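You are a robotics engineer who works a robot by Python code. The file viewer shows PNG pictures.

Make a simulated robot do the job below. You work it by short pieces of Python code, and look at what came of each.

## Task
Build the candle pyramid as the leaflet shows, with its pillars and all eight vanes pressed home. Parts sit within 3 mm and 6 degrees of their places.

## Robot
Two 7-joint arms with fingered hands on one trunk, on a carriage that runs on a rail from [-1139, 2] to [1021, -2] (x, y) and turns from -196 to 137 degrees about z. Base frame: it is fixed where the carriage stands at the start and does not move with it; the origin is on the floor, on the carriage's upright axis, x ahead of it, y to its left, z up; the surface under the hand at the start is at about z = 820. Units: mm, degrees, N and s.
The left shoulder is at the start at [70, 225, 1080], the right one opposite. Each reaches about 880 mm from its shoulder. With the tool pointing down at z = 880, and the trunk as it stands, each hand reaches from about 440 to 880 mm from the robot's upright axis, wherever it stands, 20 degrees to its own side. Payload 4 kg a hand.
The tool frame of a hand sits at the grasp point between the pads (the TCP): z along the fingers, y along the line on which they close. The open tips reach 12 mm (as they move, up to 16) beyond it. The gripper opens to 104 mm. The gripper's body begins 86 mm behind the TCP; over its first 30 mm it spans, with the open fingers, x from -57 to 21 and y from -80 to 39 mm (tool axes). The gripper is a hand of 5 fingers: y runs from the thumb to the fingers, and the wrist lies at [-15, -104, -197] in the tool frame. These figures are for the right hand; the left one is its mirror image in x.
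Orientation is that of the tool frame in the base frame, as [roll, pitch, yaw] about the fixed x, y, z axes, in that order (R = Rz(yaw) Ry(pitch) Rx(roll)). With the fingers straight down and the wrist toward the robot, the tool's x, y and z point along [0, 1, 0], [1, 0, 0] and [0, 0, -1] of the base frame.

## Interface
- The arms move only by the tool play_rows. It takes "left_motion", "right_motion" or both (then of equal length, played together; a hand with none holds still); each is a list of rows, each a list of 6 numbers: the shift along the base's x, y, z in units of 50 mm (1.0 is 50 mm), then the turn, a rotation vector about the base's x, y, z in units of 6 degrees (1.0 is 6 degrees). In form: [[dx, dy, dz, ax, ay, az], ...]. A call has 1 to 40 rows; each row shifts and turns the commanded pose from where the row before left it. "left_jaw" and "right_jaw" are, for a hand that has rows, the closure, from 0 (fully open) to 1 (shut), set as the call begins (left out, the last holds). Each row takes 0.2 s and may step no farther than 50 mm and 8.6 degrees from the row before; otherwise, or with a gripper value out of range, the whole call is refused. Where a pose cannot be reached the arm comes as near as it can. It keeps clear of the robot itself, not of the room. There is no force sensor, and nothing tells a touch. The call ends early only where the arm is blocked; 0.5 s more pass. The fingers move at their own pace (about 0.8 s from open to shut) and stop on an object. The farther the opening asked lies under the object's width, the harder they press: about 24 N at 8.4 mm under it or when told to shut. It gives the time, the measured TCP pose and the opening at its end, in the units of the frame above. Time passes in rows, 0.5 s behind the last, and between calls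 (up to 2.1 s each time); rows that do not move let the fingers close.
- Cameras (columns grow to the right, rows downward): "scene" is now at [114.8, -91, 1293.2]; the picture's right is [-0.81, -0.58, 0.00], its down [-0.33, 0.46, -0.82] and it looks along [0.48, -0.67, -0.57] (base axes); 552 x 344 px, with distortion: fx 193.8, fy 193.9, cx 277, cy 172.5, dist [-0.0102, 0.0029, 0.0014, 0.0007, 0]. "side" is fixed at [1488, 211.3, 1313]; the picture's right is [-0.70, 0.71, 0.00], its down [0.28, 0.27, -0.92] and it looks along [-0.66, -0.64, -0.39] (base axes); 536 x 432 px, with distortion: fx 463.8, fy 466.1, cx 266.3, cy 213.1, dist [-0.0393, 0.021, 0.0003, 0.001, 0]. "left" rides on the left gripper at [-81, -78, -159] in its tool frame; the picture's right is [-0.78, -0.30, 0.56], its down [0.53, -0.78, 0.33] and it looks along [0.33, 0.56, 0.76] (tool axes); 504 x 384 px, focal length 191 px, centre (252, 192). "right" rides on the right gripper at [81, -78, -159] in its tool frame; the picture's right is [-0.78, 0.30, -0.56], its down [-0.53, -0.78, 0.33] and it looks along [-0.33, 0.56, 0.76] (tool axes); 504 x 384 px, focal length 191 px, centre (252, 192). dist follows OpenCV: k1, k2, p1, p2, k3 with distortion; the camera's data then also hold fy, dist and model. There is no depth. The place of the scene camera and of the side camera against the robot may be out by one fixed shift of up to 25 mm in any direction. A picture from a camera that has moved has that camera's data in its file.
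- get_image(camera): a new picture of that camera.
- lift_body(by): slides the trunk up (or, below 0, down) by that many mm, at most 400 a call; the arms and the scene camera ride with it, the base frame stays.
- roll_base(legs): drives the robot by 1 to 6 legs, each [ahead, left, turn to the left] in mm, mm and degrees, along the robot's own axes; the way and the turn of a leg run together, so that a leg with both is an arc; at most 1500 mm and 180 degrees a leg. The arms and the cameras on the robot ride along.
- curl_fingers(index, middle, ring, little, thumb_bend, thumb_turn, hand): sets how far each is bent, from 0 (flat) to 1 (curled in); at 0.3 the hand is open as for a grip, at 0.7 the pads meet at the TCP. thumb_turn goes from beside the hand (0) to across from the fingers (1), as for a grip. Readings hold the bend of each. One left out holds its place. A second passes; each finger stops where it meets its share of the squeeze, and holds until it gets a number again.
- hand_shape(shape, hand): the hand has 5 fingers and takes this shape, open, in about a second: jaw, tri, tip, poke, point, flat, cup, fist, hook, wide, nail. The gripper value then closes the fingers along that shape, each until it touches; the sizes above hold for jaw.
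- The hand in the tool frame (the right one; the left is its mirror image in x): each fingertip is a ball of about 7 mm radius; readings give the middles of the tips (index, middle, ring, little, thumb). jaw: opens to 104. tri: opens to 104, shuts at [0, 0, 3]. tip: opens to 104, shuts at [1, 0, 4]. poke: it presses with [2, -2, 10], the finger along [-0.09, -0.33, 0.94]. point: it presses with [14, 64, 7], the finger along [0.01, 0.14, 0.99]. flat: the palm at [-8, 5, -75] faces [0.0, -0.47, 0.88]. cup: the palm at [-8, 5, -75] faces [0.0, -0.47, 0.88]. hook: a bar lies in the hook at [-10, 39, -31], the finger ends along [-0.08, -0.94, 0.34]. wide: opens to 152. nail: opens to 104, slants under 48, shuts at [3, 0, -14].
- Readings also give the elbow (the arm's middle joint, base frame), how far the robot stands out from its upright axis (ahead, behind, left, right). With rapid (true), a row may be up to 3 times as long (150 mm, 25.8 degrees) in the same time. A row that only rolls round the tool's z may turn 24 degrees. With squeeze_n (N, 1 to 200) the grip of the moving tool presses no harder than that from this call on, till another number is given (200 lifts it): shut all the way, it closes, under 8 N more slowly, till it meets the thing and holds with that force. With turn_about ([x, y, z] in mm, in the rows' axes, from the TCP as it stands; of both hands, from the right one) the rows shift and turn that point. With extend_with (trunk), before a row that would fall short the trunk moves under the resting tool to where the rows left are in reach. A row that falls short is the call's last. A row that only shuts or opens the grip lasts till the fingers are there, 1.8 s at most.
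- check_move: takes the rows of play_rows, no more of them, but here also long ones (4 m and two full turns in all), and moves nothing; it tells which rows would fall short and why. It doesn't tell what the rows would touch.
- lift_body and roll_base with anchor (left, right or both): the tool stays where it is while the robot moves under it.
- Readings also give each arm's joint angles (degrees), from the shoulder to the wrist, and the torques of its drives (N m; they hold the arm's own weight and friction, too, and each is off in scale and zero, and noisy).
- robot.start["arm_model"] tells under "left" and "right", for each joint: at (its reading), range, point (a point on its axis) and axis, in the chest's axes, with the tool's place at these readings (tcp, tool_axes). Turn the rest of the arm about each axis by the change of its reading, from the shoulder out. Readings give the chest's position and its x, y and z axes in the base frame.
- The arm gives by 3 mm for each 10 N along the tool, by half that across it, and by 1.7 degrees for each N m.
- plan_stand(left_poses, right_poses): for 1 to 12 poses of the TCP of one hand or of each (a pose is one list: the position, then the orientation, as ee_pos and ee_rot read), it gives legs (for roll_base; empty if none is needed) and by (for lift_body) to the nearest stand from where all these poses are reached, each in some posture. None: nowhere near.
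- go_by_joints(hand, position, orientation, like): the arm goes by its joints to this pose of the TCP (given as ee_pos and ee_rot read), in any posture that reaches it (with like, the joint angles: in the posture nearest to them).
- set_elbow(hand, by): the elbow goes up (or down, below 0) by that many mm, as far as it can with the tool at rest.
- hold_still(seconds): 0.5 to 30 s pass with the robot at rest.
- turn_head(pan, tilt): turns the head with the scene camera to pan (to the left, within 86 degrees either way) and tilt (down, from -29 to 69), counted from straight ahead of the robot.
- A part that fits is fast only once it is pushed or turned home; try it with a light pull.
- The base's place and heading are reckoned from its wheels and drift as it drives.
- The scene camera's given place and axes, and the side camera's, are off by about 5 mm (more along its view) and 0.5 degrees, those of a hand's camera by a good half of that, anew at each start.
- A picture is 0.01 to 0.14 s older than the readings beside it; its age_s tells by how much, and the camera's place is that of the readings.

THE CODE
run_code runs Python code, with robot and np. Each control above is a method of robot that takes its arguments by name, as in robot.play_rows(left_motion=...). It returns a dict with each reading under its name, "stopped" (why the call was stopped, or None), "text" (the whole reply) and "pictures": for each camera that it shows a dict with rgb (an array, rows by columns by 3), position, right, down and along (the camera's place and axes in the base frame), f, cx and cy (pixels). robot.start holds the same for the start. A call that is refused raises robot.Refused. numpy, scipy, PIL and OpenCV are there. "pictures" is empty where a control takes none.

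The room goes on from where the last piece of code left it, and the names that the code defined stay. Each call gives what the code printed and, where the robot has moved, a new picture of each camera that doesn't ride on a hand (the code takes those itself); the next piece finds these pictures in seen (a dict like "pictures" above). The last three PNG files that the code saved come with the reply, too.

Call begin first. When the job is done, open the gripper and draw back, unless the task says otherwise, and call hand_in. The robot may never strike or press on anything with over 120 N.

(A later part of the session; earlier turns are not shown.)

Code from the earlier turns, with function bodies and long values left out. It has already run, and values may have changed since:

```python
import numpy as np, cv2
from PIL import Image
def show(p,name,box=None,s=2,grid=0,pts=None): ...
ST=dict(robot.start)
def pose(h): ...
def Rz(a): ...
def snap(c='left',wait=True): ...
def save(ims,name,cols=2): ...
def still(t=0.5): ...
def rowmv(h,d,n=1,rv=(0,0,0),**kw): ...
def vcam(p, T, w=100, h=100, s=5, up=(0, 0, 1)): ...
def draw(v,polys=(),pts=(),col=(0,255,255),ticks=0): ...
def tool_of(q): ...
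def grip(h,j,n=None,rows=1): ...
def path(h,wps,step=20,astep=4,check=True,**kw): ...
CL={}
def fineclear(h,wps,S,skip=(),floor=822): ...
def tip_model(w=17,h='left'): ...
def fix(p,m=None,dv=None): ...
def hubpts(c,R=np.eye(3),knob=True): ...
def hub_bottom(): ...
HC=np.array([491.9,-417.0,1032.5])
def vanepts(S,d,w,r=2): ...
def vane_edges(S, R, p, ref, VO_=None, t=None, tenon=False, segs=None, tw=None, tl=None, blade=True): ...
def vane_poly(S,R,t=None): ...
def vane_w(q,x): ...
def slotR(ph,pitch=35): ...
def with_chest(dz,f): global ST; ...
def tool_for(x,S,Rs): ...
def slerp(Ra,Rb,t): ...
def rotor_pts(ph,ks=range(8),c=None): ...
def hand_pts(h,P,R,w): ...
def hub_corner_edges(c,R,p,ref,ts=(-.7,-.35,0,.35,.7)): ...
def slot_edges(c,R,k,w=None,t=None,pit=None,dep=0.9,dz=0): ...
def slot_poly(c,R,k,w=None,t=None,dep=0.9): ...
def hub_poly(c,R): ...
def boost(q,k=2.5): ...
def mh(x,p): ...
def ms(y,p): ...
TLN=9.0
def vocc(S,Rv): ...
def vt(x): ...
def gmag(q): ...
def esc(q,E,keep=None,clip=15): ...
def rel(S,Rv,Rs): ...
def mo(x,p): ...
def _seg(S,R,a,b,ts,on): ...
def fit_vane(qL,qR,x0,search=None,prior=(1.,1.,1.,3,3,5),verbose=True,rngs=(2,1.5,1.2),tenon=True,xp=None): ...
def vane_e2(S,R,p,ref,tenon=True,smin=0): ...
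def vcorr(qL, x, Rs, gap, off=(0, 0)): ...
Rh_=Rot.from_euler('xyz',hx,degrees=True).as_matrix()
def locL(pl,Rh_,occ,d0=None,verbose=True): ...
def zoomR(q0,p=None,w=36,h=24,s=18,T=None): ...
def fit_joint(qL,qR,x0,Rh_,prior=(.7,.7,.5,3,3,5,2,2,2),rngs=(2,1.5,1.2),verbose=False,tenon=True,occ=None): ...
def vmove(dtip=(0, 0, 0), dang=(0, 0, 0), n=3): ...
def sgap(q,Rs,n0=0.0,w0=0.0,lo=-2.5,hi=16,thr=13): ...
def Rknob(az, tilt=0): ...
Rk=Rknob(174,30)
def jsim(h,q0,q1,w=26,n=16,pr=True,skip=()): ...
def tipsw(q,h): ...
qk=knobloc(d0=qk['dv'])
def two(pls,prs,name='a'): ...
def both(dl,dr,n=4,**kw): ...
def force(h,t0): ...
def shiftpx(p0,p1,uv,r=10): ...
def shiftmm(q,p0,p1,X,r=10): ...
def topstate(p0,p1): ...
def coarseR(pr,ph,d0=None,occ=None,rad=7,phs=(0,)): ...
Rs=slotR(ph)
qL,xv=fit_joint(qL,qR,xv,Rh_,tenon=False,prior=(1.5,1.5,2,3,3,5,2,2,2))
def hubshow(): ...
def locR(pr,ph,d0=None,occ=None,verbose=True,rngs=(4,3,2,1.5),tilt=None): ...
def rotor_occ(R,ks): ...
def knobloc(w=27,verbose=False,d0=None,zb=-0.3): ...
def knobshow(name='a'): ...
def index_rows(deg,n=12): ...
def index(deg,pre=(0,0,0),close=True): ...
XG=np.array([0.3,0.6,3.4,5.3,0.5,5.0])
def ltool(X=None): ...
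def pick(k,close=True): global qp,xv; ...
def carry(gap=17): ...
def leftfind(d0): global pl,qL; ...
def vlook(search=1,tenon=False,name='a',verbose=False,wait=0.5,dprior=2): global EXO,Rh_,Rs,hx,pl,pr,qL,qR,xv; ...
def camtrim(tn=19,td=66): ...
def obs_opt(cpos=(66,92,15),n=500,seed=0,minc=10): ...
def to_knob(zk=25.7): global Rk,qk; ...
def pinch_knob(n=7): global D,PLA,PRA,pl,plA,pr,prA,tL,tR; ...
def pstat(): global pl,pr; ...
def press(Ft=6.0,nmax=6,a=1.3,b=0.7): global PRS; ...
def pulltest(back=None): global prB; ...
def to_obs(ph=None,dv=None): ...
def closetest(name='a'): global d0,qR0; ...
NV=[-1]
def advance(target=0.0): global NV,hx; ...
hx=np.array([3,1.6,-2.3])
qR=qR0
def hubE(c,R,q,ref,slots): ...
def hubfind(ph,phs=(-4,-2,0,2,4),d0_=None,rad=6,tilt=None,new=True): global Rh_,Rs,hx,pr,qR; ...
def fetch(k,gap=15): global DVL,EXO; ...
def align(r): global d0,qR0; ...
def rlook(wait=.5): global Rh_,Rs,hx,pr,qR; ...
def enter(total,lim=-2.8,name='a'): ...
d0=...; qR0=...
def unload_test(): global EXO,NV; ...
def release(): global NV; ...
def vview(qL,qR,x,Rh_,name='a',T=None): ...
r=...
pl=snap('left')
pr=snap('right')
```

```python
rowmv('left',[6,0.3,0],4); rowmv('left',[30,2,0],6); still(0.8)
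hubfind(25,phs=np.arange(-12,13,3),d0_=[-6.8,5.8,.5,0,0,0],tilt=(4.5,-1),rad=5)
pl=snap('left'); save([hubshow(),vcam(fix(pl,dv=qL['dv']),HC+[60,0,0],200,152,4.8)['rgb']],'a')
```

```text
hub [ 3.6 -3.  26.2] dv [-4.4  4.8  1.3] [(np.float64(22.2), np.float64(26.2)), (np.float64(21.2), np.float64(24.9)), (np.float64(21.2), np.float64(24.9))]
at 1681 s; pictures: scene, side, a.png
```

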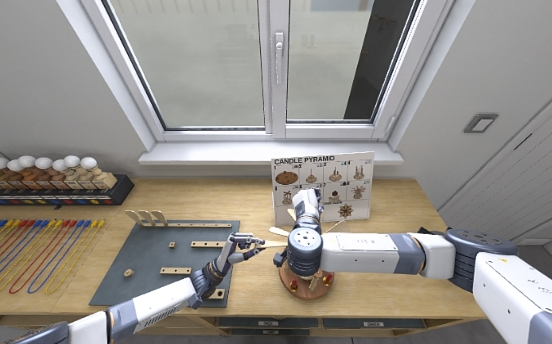

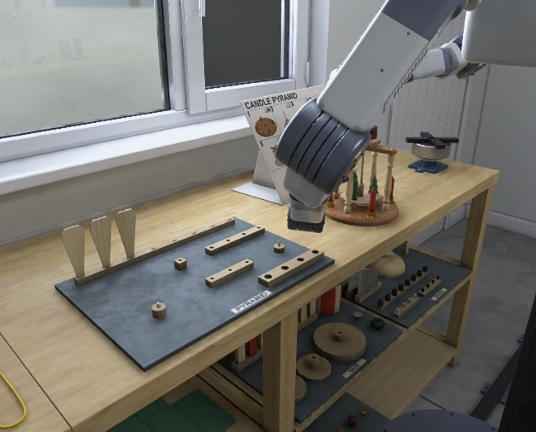

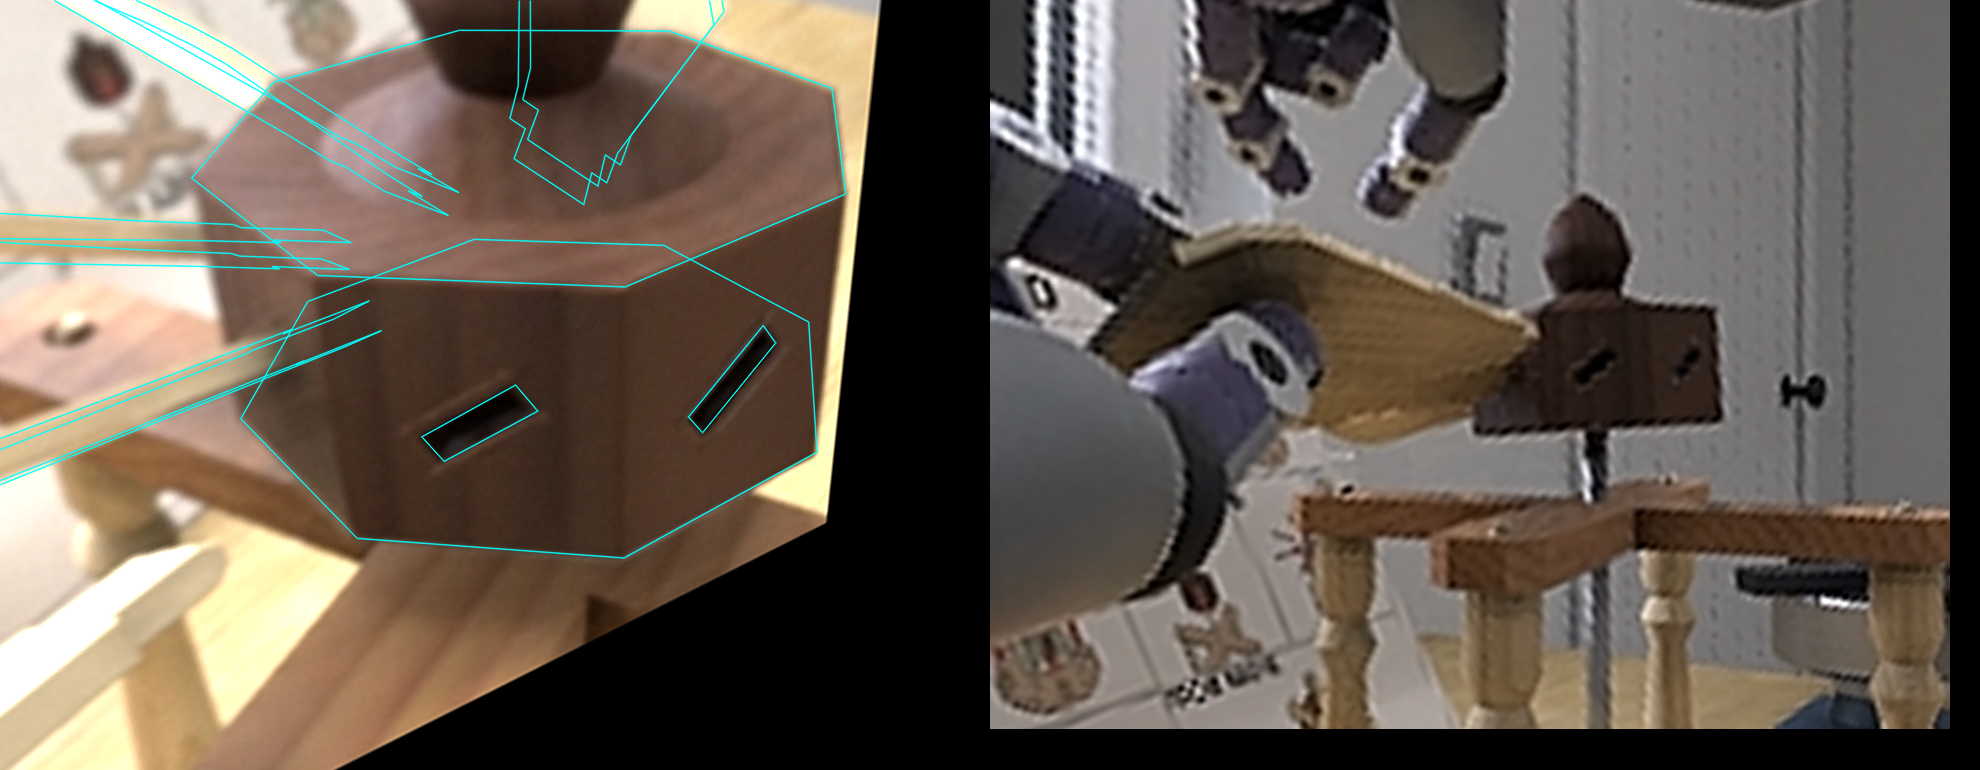

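```python
import inspect
print(pose('left')[0],pose('right')[0],hx,qR['dv'],NV,ST['right_joint angles'] if 'right_joint angles' in ST else [k for k in ST])
pl=snap('left'); pr=snap('right'); ps=snap('scene'); pd=snap('side')
hubfind(hx[2],phs=[-3,-1.5,0,1.5,3],d0_=qR['dv'],rad=5,new=False)
save([pl['rgb'],pr['rgb'],hubshow()],'a',cols=3)
```

```text
[ 647.2 -413.1 1038.5] [ 477.2 -516.2 1093.1] [ 3.61 -3.   26.2 ] [-4.42  4.79  1.31  0.    0.    0.  ] [-4, -3, -2, -1] [49.1, 28.8, -89.1, 117.2, -21.3, -101.3, 37.4]
hub [ 3.6 -3.  26.2] dv [-4.4  4.8  1.4] [(np.float64(22.3), np.float64(26.2)), (np.float64(22.3), np.float64(26.2)), (np.float64(22.0), np.float64(25.4))]
at 1681 s; pictures: a.png
```

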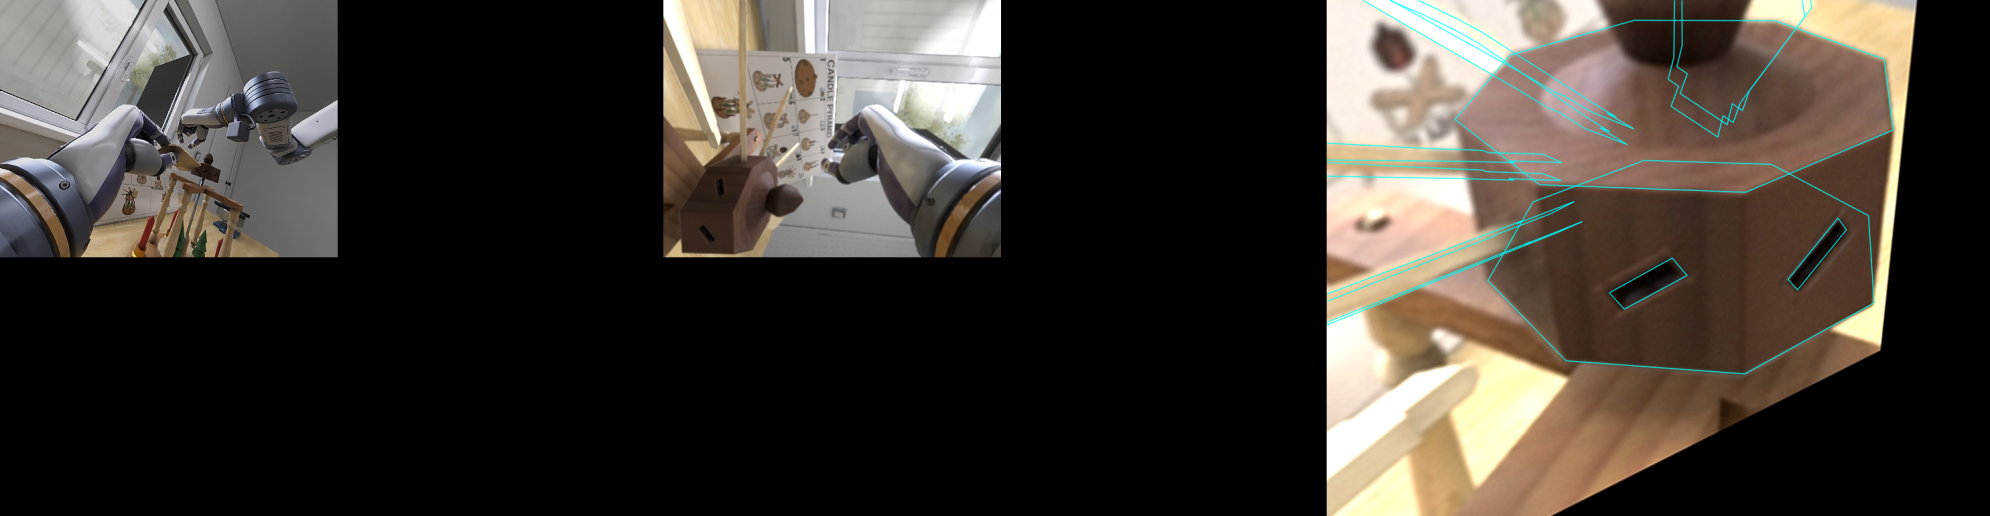

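```python
def to_knob(zk=25.7,az=None):
    global qk,Rk
    P0,R0=pose('right'); off=-qR['dv'][:3]*[1,1,0]+[-2.5,2.5,0]; Rk=Rknob(180+hx[2] if az is None else az,30); K=HC+Rh_[:,2]*zk-Rk[:,2]*3.5
    W=[(np.array([P0[0],P0[1],1140.]),R0),(np.array([455,-482,1150.])+off,slerp(R0,Rk,.5)),(K+off+[0,0,60],Rk),(K+off+[0,0,33],Rk)]
    CL['lefth']=hand_pts('left',*pose('left'),7); c=fineclear('right',W,tip_model(27,'right')); print(c); assert c[0][0]>8
    rowmv('right',[0,0,15],1,right_jaw=0.6); path('right',W,step=25,astep=6); still(0.5)
    qk=knobloc(); e=K-tool_of(qk)[0]; print('knob err',e.round(1),qk['dv'][:3].round(1)); assert np.abs(e[:2]).max()<10
    rowmv('right',e+[0,0,2.5],6); still(0.5); qk=knobloc(d0=qk['dv']); e=K-tool_of(qk)[0]; print('knob err',e.round(1),qk['dv'][:3].round(1))
    for i in range(3):
        if np.linalg.norm(e)<1.0: break
        rowmv('right',e*.8,3); still(0.5); qk=knobloc(d0=qk['dv']); e=K-tool_of(qk)[0]; print('knob err',e.round(1),qk['dv'][:3].round(1),pose('right')[0])
CL['rotor']=rotor_pts(hx[2],ks=NV); CL['hub']=hubpts(HC,Rh_)
to_knob(az=180)
print(ST['right_joint angles'])
pl=snap('left'); pr=snap('right')
save([vcam(fix(pl),HC+[0,0,20],130,100,6)['rgb'],vcam(fix(pr),HC+[0,0,20],130,100,6)['rgb']],'a')
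```

```text
((18.5, 'hub', [0.0, -28.0, 2.0]), [493.0, -423.0, 1094.0])
right at [ 490.3 -425.9 1093.5] err [-2.99 -2.78 -0.64] q [54.3, 39.5, -64.4, 91.5, 108.6, -82.5, -36.6] elbow [169.1, -299.3, 1255.4] tips [[-0.1, 28.3, 3.4], [-9.1, -4.3, -47.2], [-0.7, -29.6, 2.6]]
knob err [  6.9  -0.3 -31.3] [-3.9  4.1 -0.3]
knob err [-0.4 -0.3 -2.9] [-5.3  2.2 -0.3]
knob err [-0.4 -0.1 -0.8] [-5.2  4.9 -0.3] [ 497.9 -425.4 1062.2]
[52.0, 37.6, -65.3, 88.7, 106.4, -80.7, -39.0]
at 1690 s; pictures: scene, side, a.png
```

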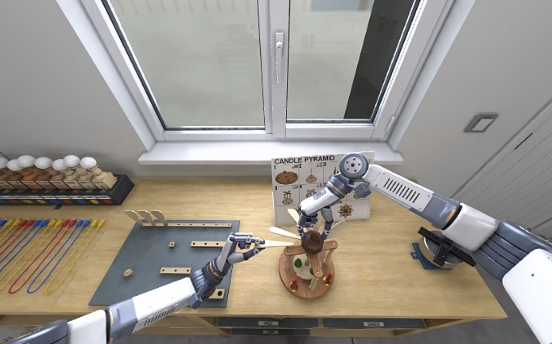

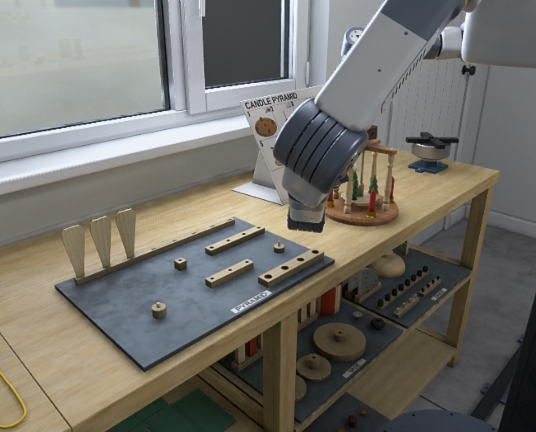

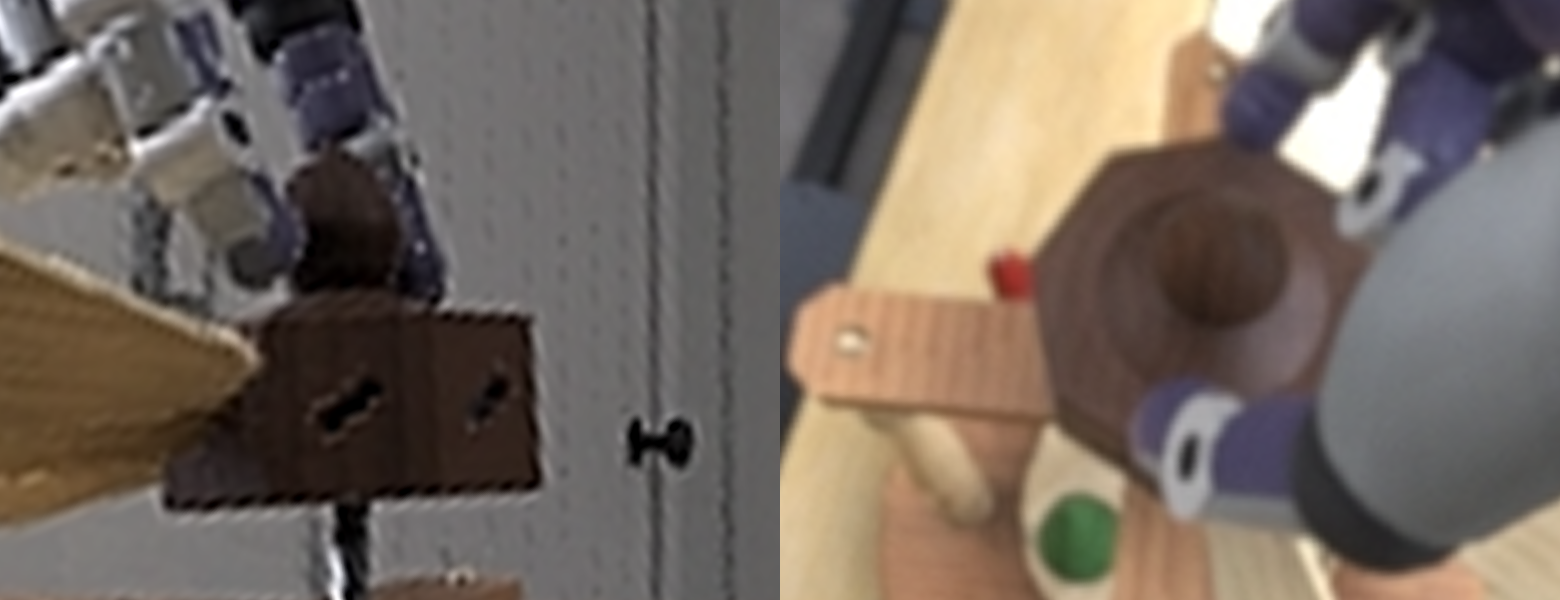

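```python
def turn_back(target=0.0):
    global hx
    deg=target-hx[2]; t=hx[:2]-[.6,.2]; pre=-0.5*np.array([t[1],-t[0],0])*np.pi/180*40*abs(deg)/45
    grip('right',0.76,6); grip('right',1.0,6); still(0.5); print('gap',ST['right_finger_gap'])
    a,b=index(deg+np.sign(deg)*1.0,pre=pre,close=False)
    tt=Rz(deg)[:2,:2]@t; hx=np.r_[tt+[.6,.2],target]; CL['rotor']=rotor_pts(target,ks=NV)
    to_obs(target); hubfind(target,phs=np.arange(-6,7,2),d0_=qR['dv'],rad=7)
    save([hubshow(),vcam(fix(b),HC+[0,0,20],130,100,7.4)['rgb']],'a')
turn_back(0.0); print(ST['right_joint angles'],pose('right')[0])
```

```text
gap 22.1 tips [[0.7, 19.0, 4.1], [-9.1, -4.3, -47.2], [-25.1, -7.2, -56.5], [-35.3, -8.6, -62.5], [-0.4, -21.0, 2.8]]
gap 15.6 tips [[0.8, 13.2, 3.7], [-7.5, -3.1, -51.9], [-24.3, -6.9, -59.4], [-36.8, -7.6, -66.1], [0.4, -16.0, 2.5]]
gap 14.9
indexed [-3.4 -0.1  1. ] [-0.5, 14.2, 3.8] [-0.1, -16.2, 3.2]
gap 41.0 tips [[0.1, 27.0, 3.5], [-8.8, -3.2, -48.5], [-25.0, -5.3, -55.8], [-36.3, -7.3, -62.1], [-0.6, -28.3, 3.0]]
((19.1, 'rotor', [0.0, 27.0, 4.0]), [495.0, -425.0, 1068.0])
right at [ 480.1 -514.7 1135. ] err [ 1.88 -0.12  0.  ] q [55.1, 28.6, -89.4, 122.1, -15.7, -106.2, 36.3] elbow [225.7, -326.5, 1232.0] tips [[0.1, 27.0, 3.5], [-9.4, -3.9, -48.1], [-0.6, -28.3, 3.0]]
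hub [ 4.  -2.6  0.5] dv [-2.9  6.7  0.9] [(np.float64(21.9), np.float64(0.5)), (np.float64(21.7), np.float64(-0.2)), (np.float64(21.7), np.float64(-0.2))]
[52.2, 28.5, -92.3, 117.5, -19.0, -103.2, 40.2] [ 478.1 -514.8 1091.5]
at 1706 s; pictures: scene, side, a.png
```

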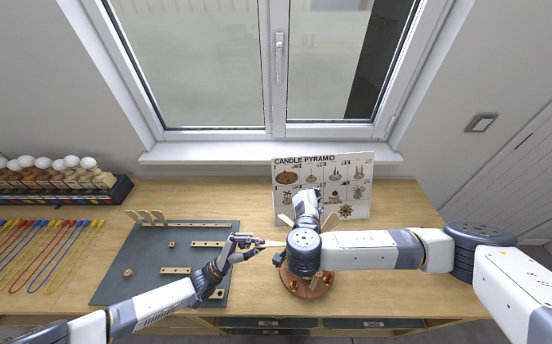

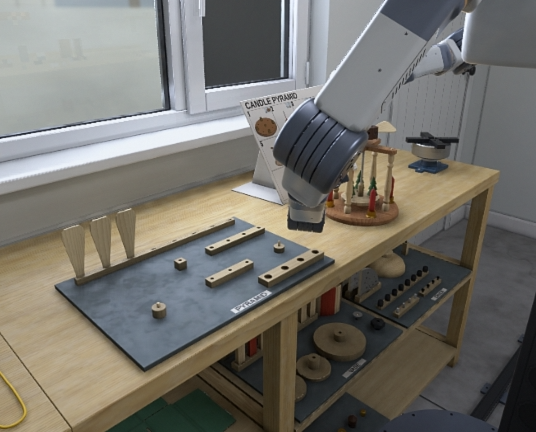

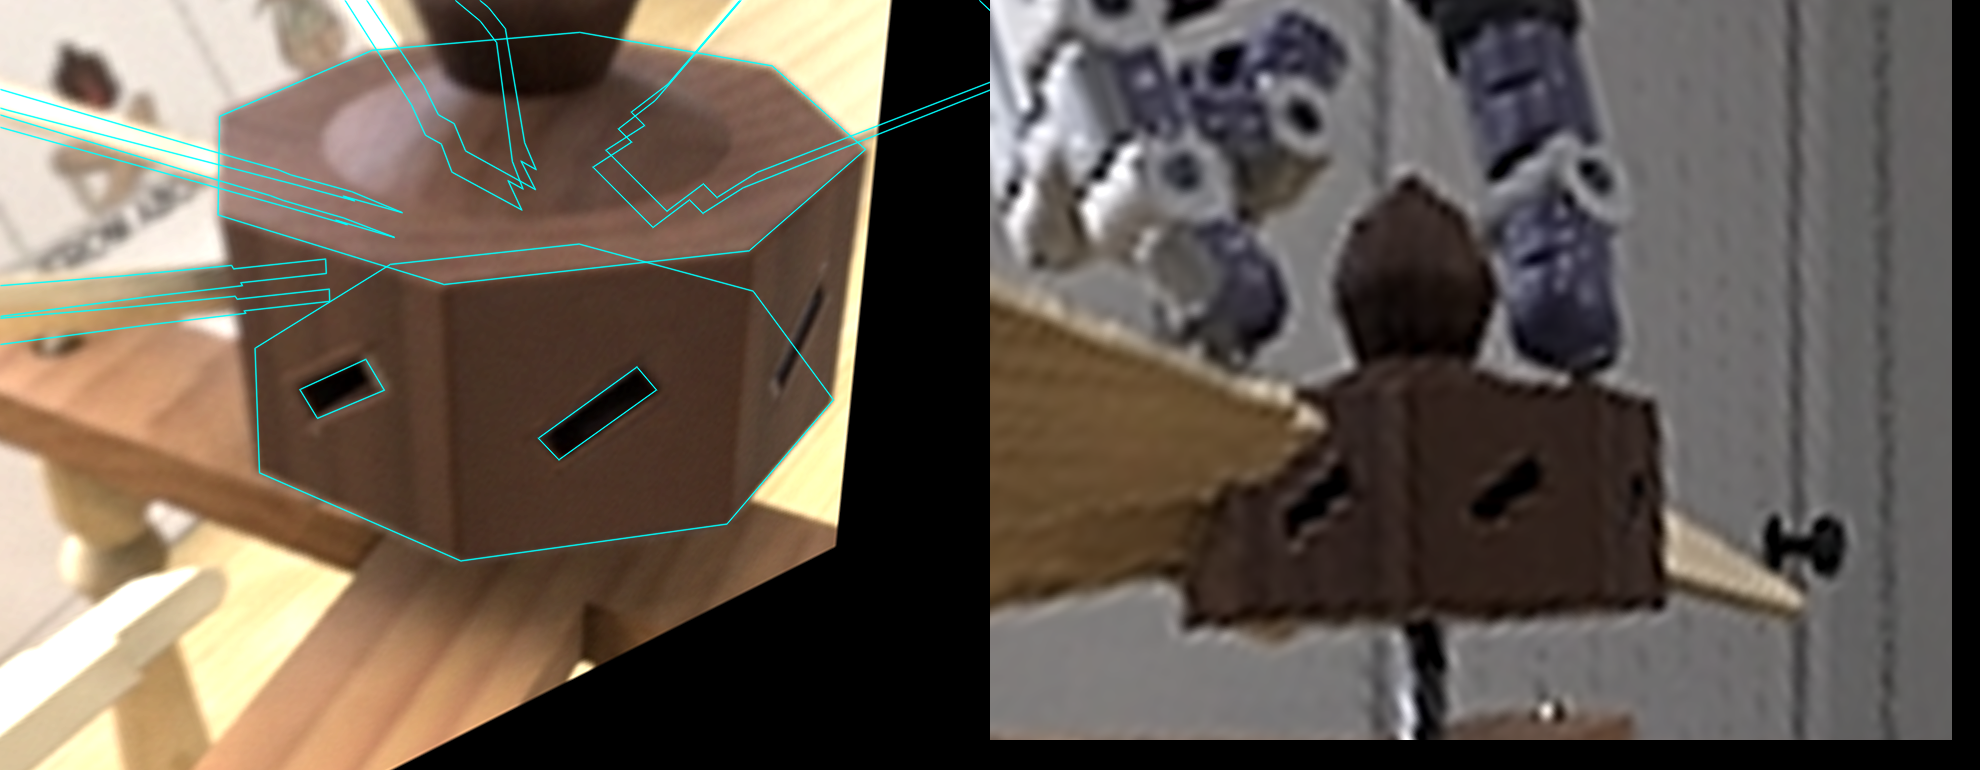

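```python
EXO=rotor_occ(Rh_,NV); print(qL['dv'],xv,XG)
DVL=qR['dv'][:3]*[1,1,0]+[-1,-1.5,-1]
leftfind(DVL)
xg=xv.copy(); xg[:3]=XG[:3]
x1=fit_vane(qL,qR,xg,search=(np.arange(-8,8.1,.8),np.arange(-10,10.1,1.0),[-8,-4,0,4,8]),tenon=True,verbose=True,prior=(.7,.7,.5,3,3,5))
print(x1.round(1),rel(*vane_w(qL,x1),Rs))
vview(qL,qR,x1,Rh_,'a')
```

```text
[-8.32  3.96 -2.01  0.    0.    0.  ] [1.35 0.79 2.93 7.98 0.79 6.08] [0.3 0.6 3.4 5.3 0.5 5. ]
left dv [-3.9  5.2 -0.3]
[[837.0, -0.0, -4.0, 0.0], [781.3, -0.0, -3.0, 0.0], [778.0, -0.0, -5.0, 0.0]]
fit [ 1.59  0.78  4.33  8.47 -2.87  6.7 ] sd [0.13 0.05 0.13 0.06 0.2  0.08] ['26/42 med 0.16', '37/49 med 0.21']
[ 1.6  0.8  4.3  8.5 -2.9  6.7] (array([26.38,  8.9 , -4.1 ]), array([-1.6,  0.3, -2.4]))
at 1706 s; pictures: a.png
```

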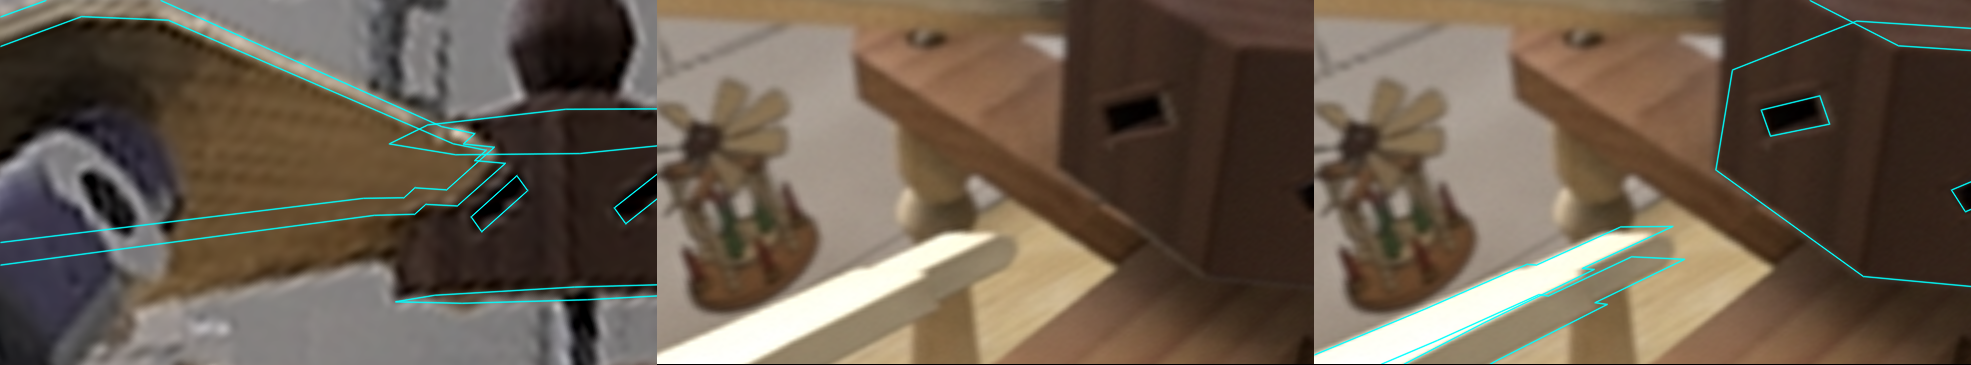

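```python
S,Rv=vane_w(qL,x1)
v1=vcam(qL,S+Rv[:,0]*25,100,55,9.5); v1['rgb']=np.clip(v1['rgb']*1.6,0,255).astype(np.uint8)
v2=vcam(qR,S+Rv[:,0]*5,60,33,15.8)
save([v1['rgb'],draw(v1,vane_poly(S,Rv)),v2['rgb'],draw(v2,vane_poly(S,Rv))],'a',cols=2)
```

```text
at 1706 s; pictures: a.png
```

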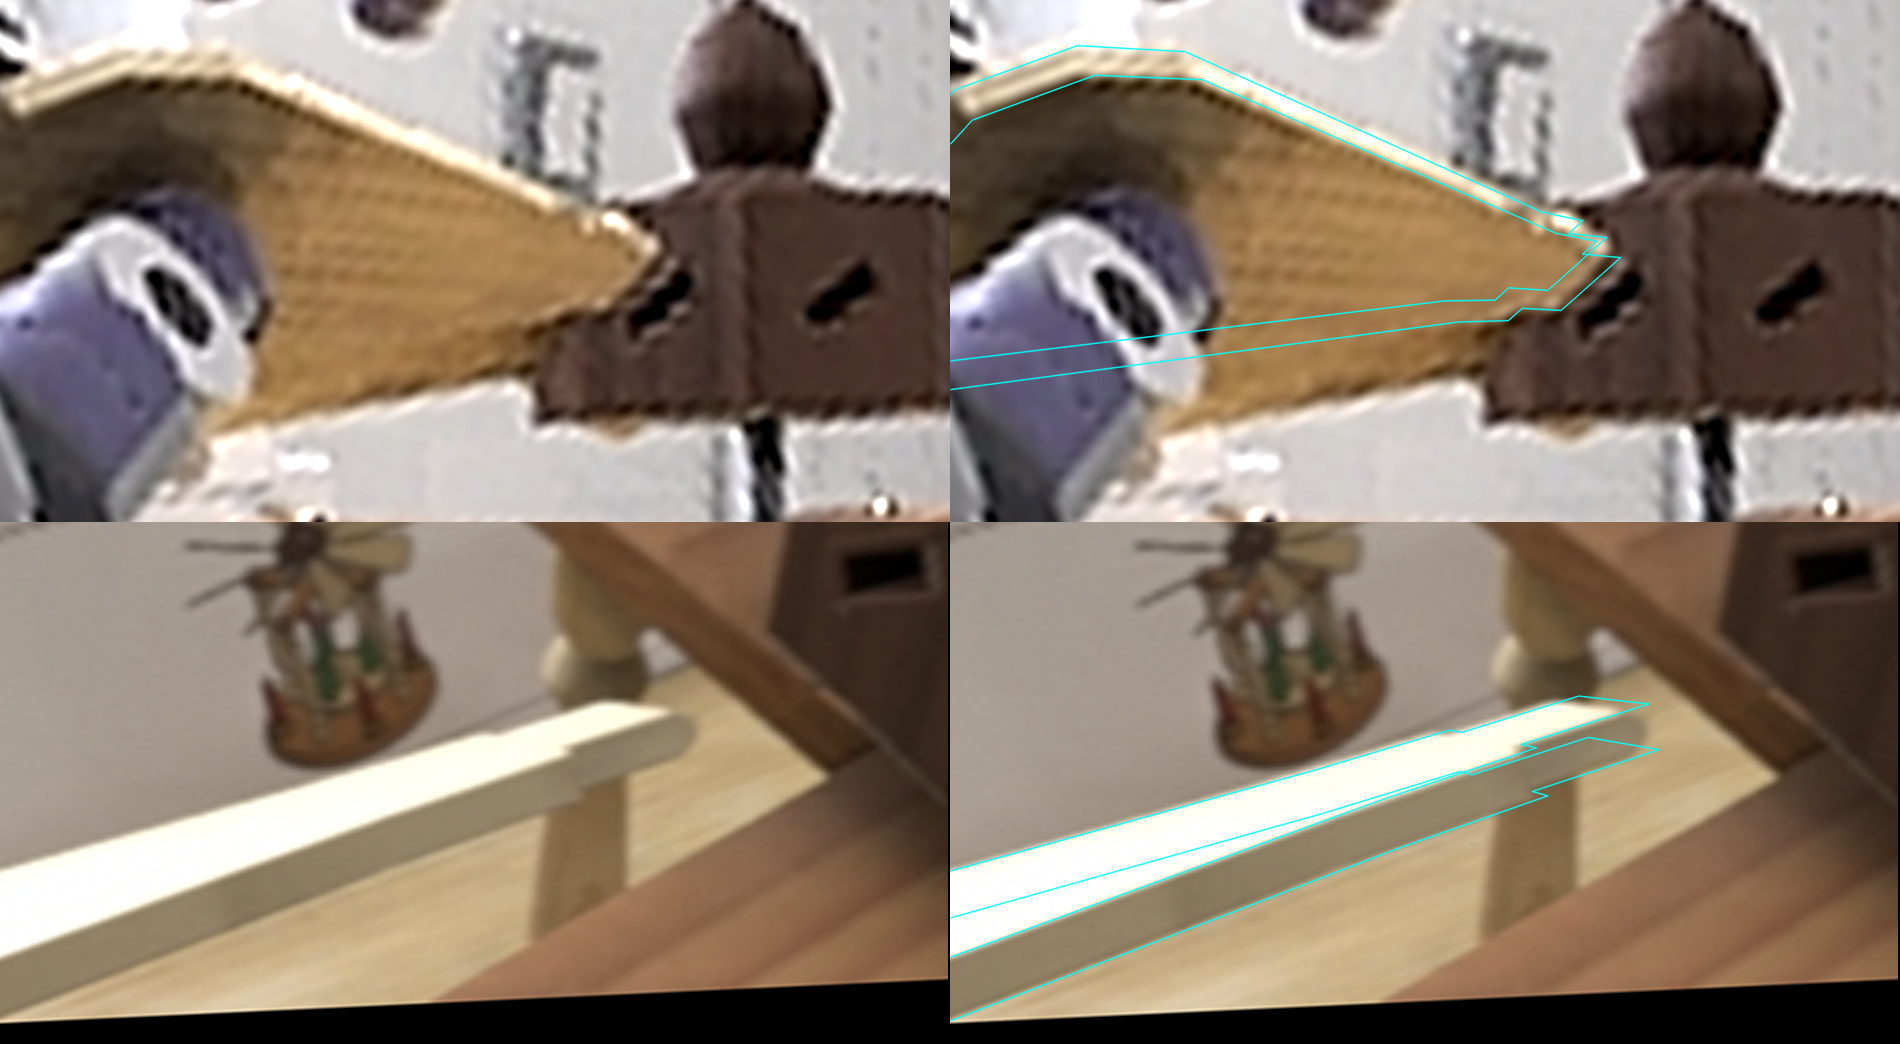

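```python
xv=x1
r=vlook(1,tenon=True,wait=0,name=None)
e=np.array([13,0,0.3])-r[0]; vmove(e,np.array([-0.8,0,0])-r[1],6); r=vlook(1,tenon=True,name=None)
def align(r,T=np.array([0,0.0,0.3]),tw=0.6):
    global qR0,d0
    A=np.array([-0.8,0,0])
    e=T-r[0]; e[0]=6-r[0][0]; vmove(e,A-r[1],4); r=vlook(1,tenon=True,name=None)
    e=(T-r[0])*.85; e[0]=2.6-r[0][0]; da=A-r[1]; vmove(e,np.where(np.abs(da)>1,da*.8,0),3); r=vlook(1,tenon=True)
    for i in range(3):
        e=T-r[0]; da=A-r[1]
        if abs(e[1])<tw and abs(e[2])<0.5 and abs(da[0])<2: break
        e*=.8; e[0]=2.3-r[0][0]; vmove(e,np.where(np.abs(da)>1.2,da*.8,0),3); r=vlook(1,tenon=True)
    qR0=qR; d0=qR['dv'][:3].copy(); return r
r=align(r)
```

```text
tip [26.13  9.32 -4.52] ang [-1.5  0.6 -1.5] hub [ 4.1 -2.4 -0.3] dvR [-2.7  6.8  1. ] dvL [-4.5  5.1 -0.5] xv [ 1.6  0.8  3.8  8.5 -2.8  6.7]
tip [12.57 -0.59  0.67] ang [-1.   0.2 -0.2] hub [ 4.  -2.4 -0.3] dvR [-2.8  7.   1.1] dvL [-4.6  3.9 -1.4] xv [ 1.6  0.8  3.9  8.5 -2.8  6.7]
tip [ 6.73 -0.21  0.5 ] ang [-0.4 -0.2  0.2] hub [ 4.  -2.4 -0.2] dvR [-2.8  6.9  1. ] dvL [-5.4  3.8 -1.7] xv [ 1.5  0.7  3.8  8.4 -2.8  6.7]
tip [1.66 0.05 1.21] ang [-2.5 -0.6 -1. ] hub [ 4.1 -2.5  0.8] dvR [-2.9  6.9  1. ] dvL [-4.9  5.1 -0.6] xv [ 1.5  0.8  4.5  8.4 -3.3  8.6]
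tip [ 2.12 -0.06 -0.12] ang [-1.4 -0.9 -1.4] hub [ 4.  -2.7  1.2] dvR [-3.   6.8  0.8] dvL [-3.5  4.  -2. ] xv [ 1.5  0.8  4.5  8.3 -3.1  8.6]
at 1713 s; pictures: scene, side, a.png
```

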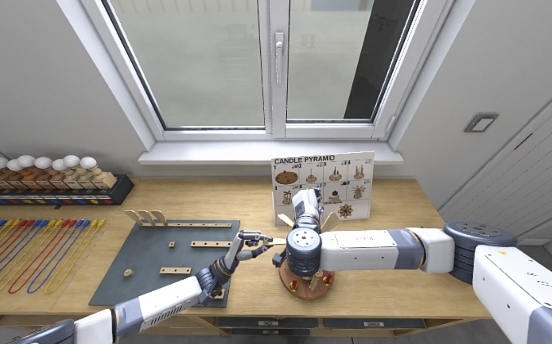

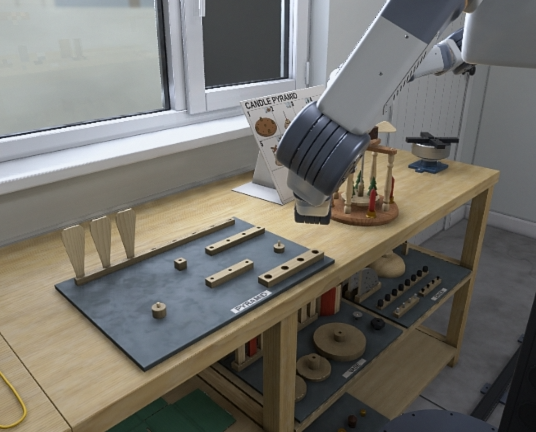

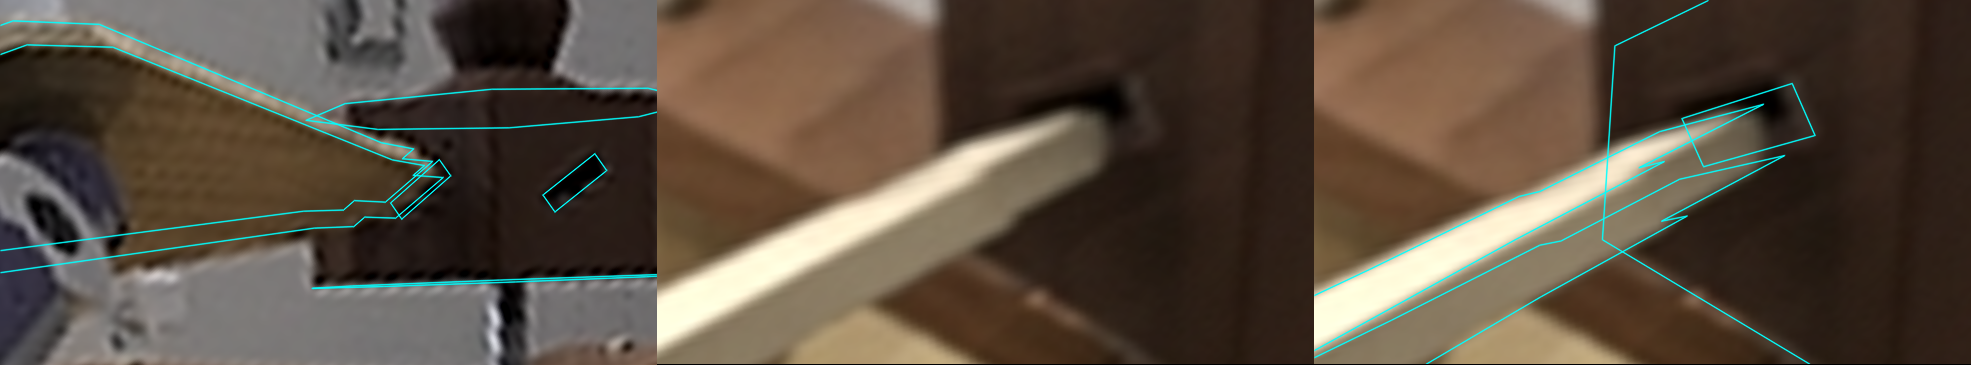

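```python
def creep(n=4,st=1.1,name='a',side=(0,0)):
    global pl
    ims=[]; h0=hx.copy()
    for i in range(n):
        rowmv('left',Rs@np.array([-st,side[0] if i==0 else 0,side[1] if i==0 else 0]),3); m=rlook(); ims.append(zoomR(qR0,pr,s=16.5,w=30,h=22))
        if abs(hx[2]-h0[2])>1.8 or m[0]<-1.0 or abs(m[1])>1.0: print('STOP'); break
    save(ims,name,cols=4); return m
creep(4,side=(-0.3,0.2))
```

```text
hub moved [-0.11  0.   -0.1 ] [ 3.9 -2.7  1.2] L [ 622.2 -419.8 1038.3] gap [(1.4, 16), (4.2, 37), (11.3, 14)]
hub moved [-0.01 -0.03 -0.02] [ 4.  -2.7  1.1] L [ 622.3 -419.8 1038.3] gap [(1.3, 17), (4.2, 30)]
hub moved [-0.11 -0.03 -0.14] [ 4.  -2.7  1.1] L [ 619.9 -421.3 1036.8] gap [(3.5, 30), (10.5, 23)]
hub moved [-0.05  0.   -0.1 ] [ 4.  -2.8  2.2] L [ 618.2 -421.  1036.9] gap [(1.7, 26), (8.0, 21)]
at 1718 s; pictures: scene, side, a.png
```

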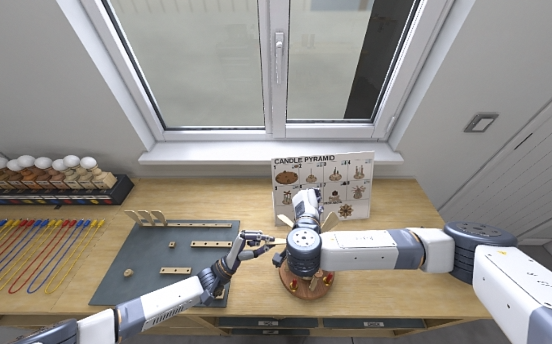

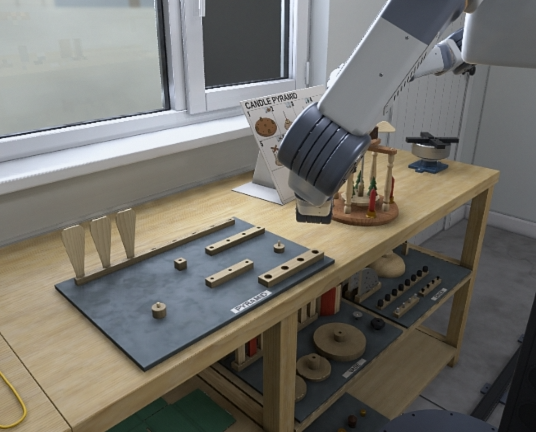

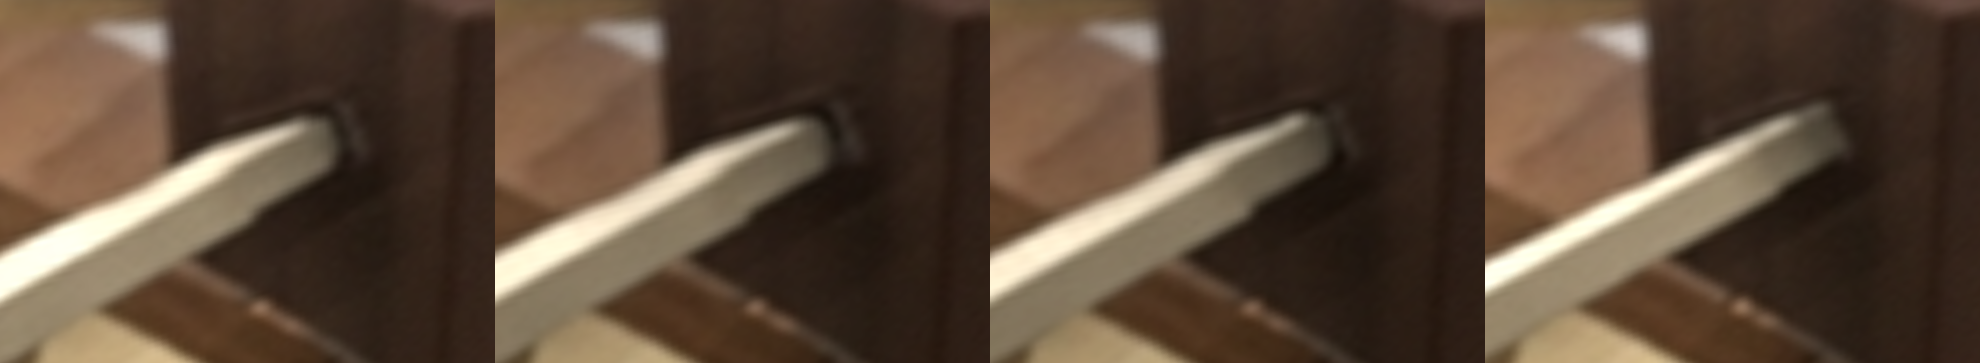

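```python
r=vlook(1,tenon=False,wait=0,name='a')
v2=vcam(qR,HC+Rs[:,0]*36,30,22,30); v1=vcam(qL,HC+Rs[:,0]*36,60,44,15); v1['rgb']=np.clip(v1['rgb']*1.6,0,255).astype(np.uint8)
save([v1['rgb'],v2['rgb']],'b')
```

```text
tip [ 0.38  1.56 -0.2 ] ang [ 8.  -0.6 -3.5] hub [ 4.  -2.8  2.2] dvR [-3.   6.8  0.9] dvL [-3.4  5.1 -1.5] xv [ 1.6 -0.7  2.4  7.7 -3.8 -1. ]
at 1718 s; pictures: a.png, b.png
```

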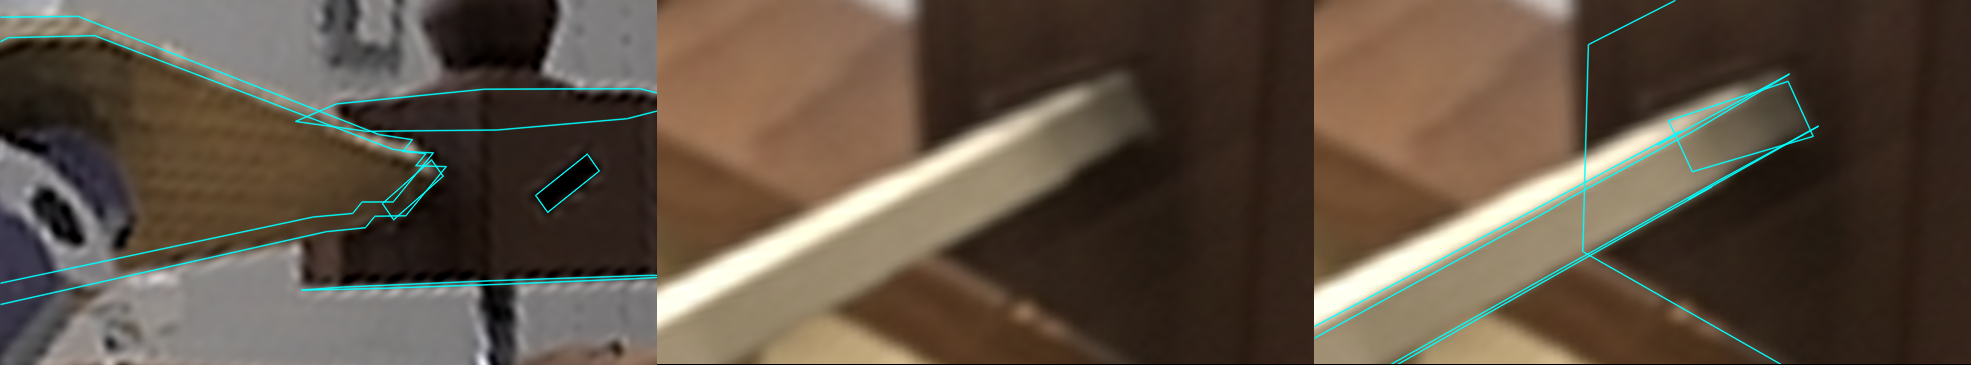

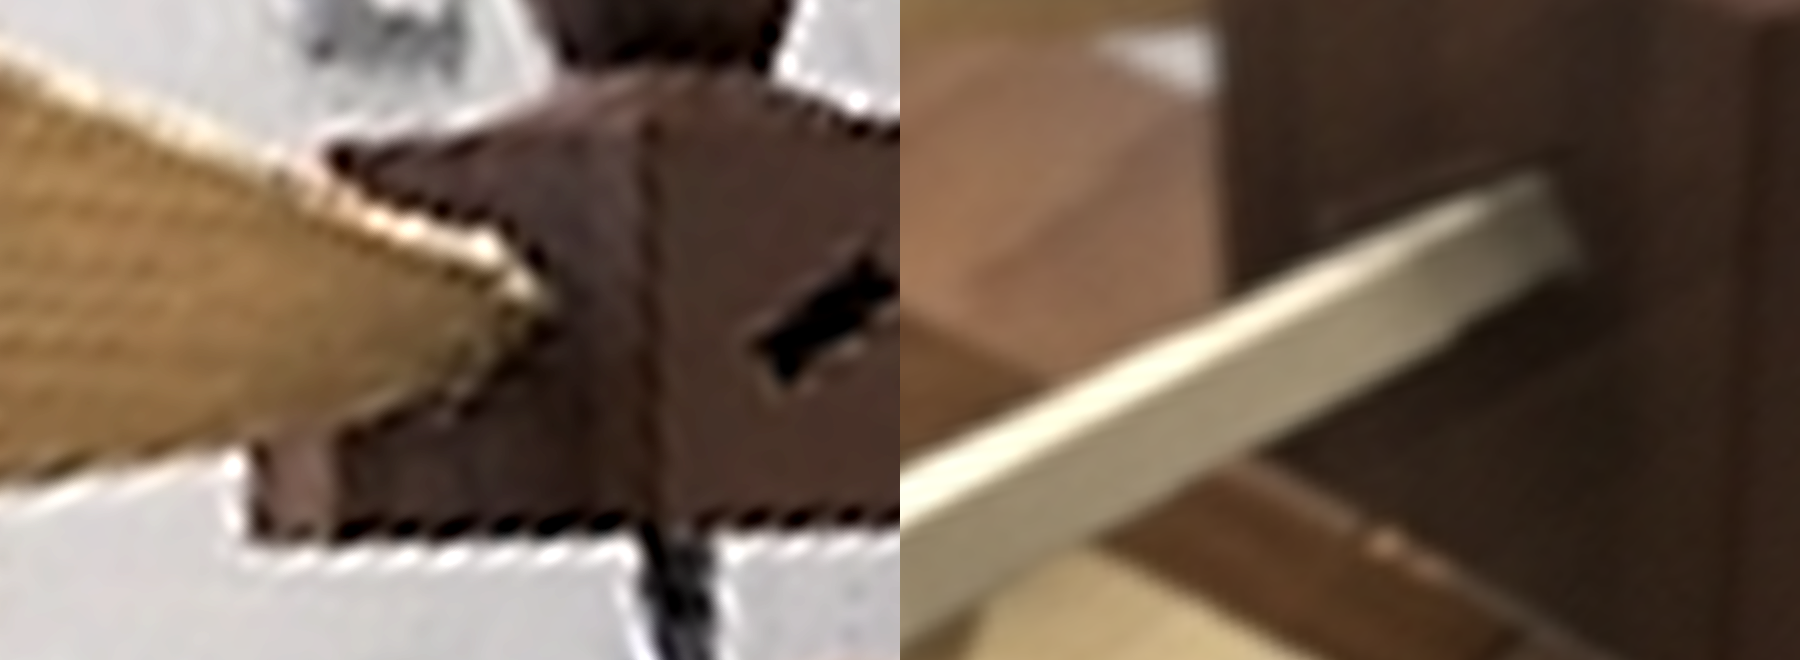

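```python
print(TLN); creep(4,st=1.2)
```

```text
9.0
hub moved [-0.06  0.02 -0.06] [ 4.  -2.8  2.1] L [ 617.  -420.5 1037.6] gap [(1.6, 25), (7.0, 27)]
hub moved [ 0.02  0.05 -0.02] [ 4.1 -2.7  2.2] L [ 616.9 -420.5 1037.6] gap [(1.5, 19), (7.0, 22)]
hub moved [-0.05 -0.1  -0.05] [ 4.1 -2.9  3.1] L [ 615.3 -419.8 1037.6] gap [(1.7, 19), (5.3, 41)]
hub moved [-0.02  0.   -0.05] [ 4.2 -3.   3.6] L [ 614.5 -419.2 1038.9] gap [(1.6, 18), (4.2, 49)]
at 1723 s; pictures: scene, side, a.png
```

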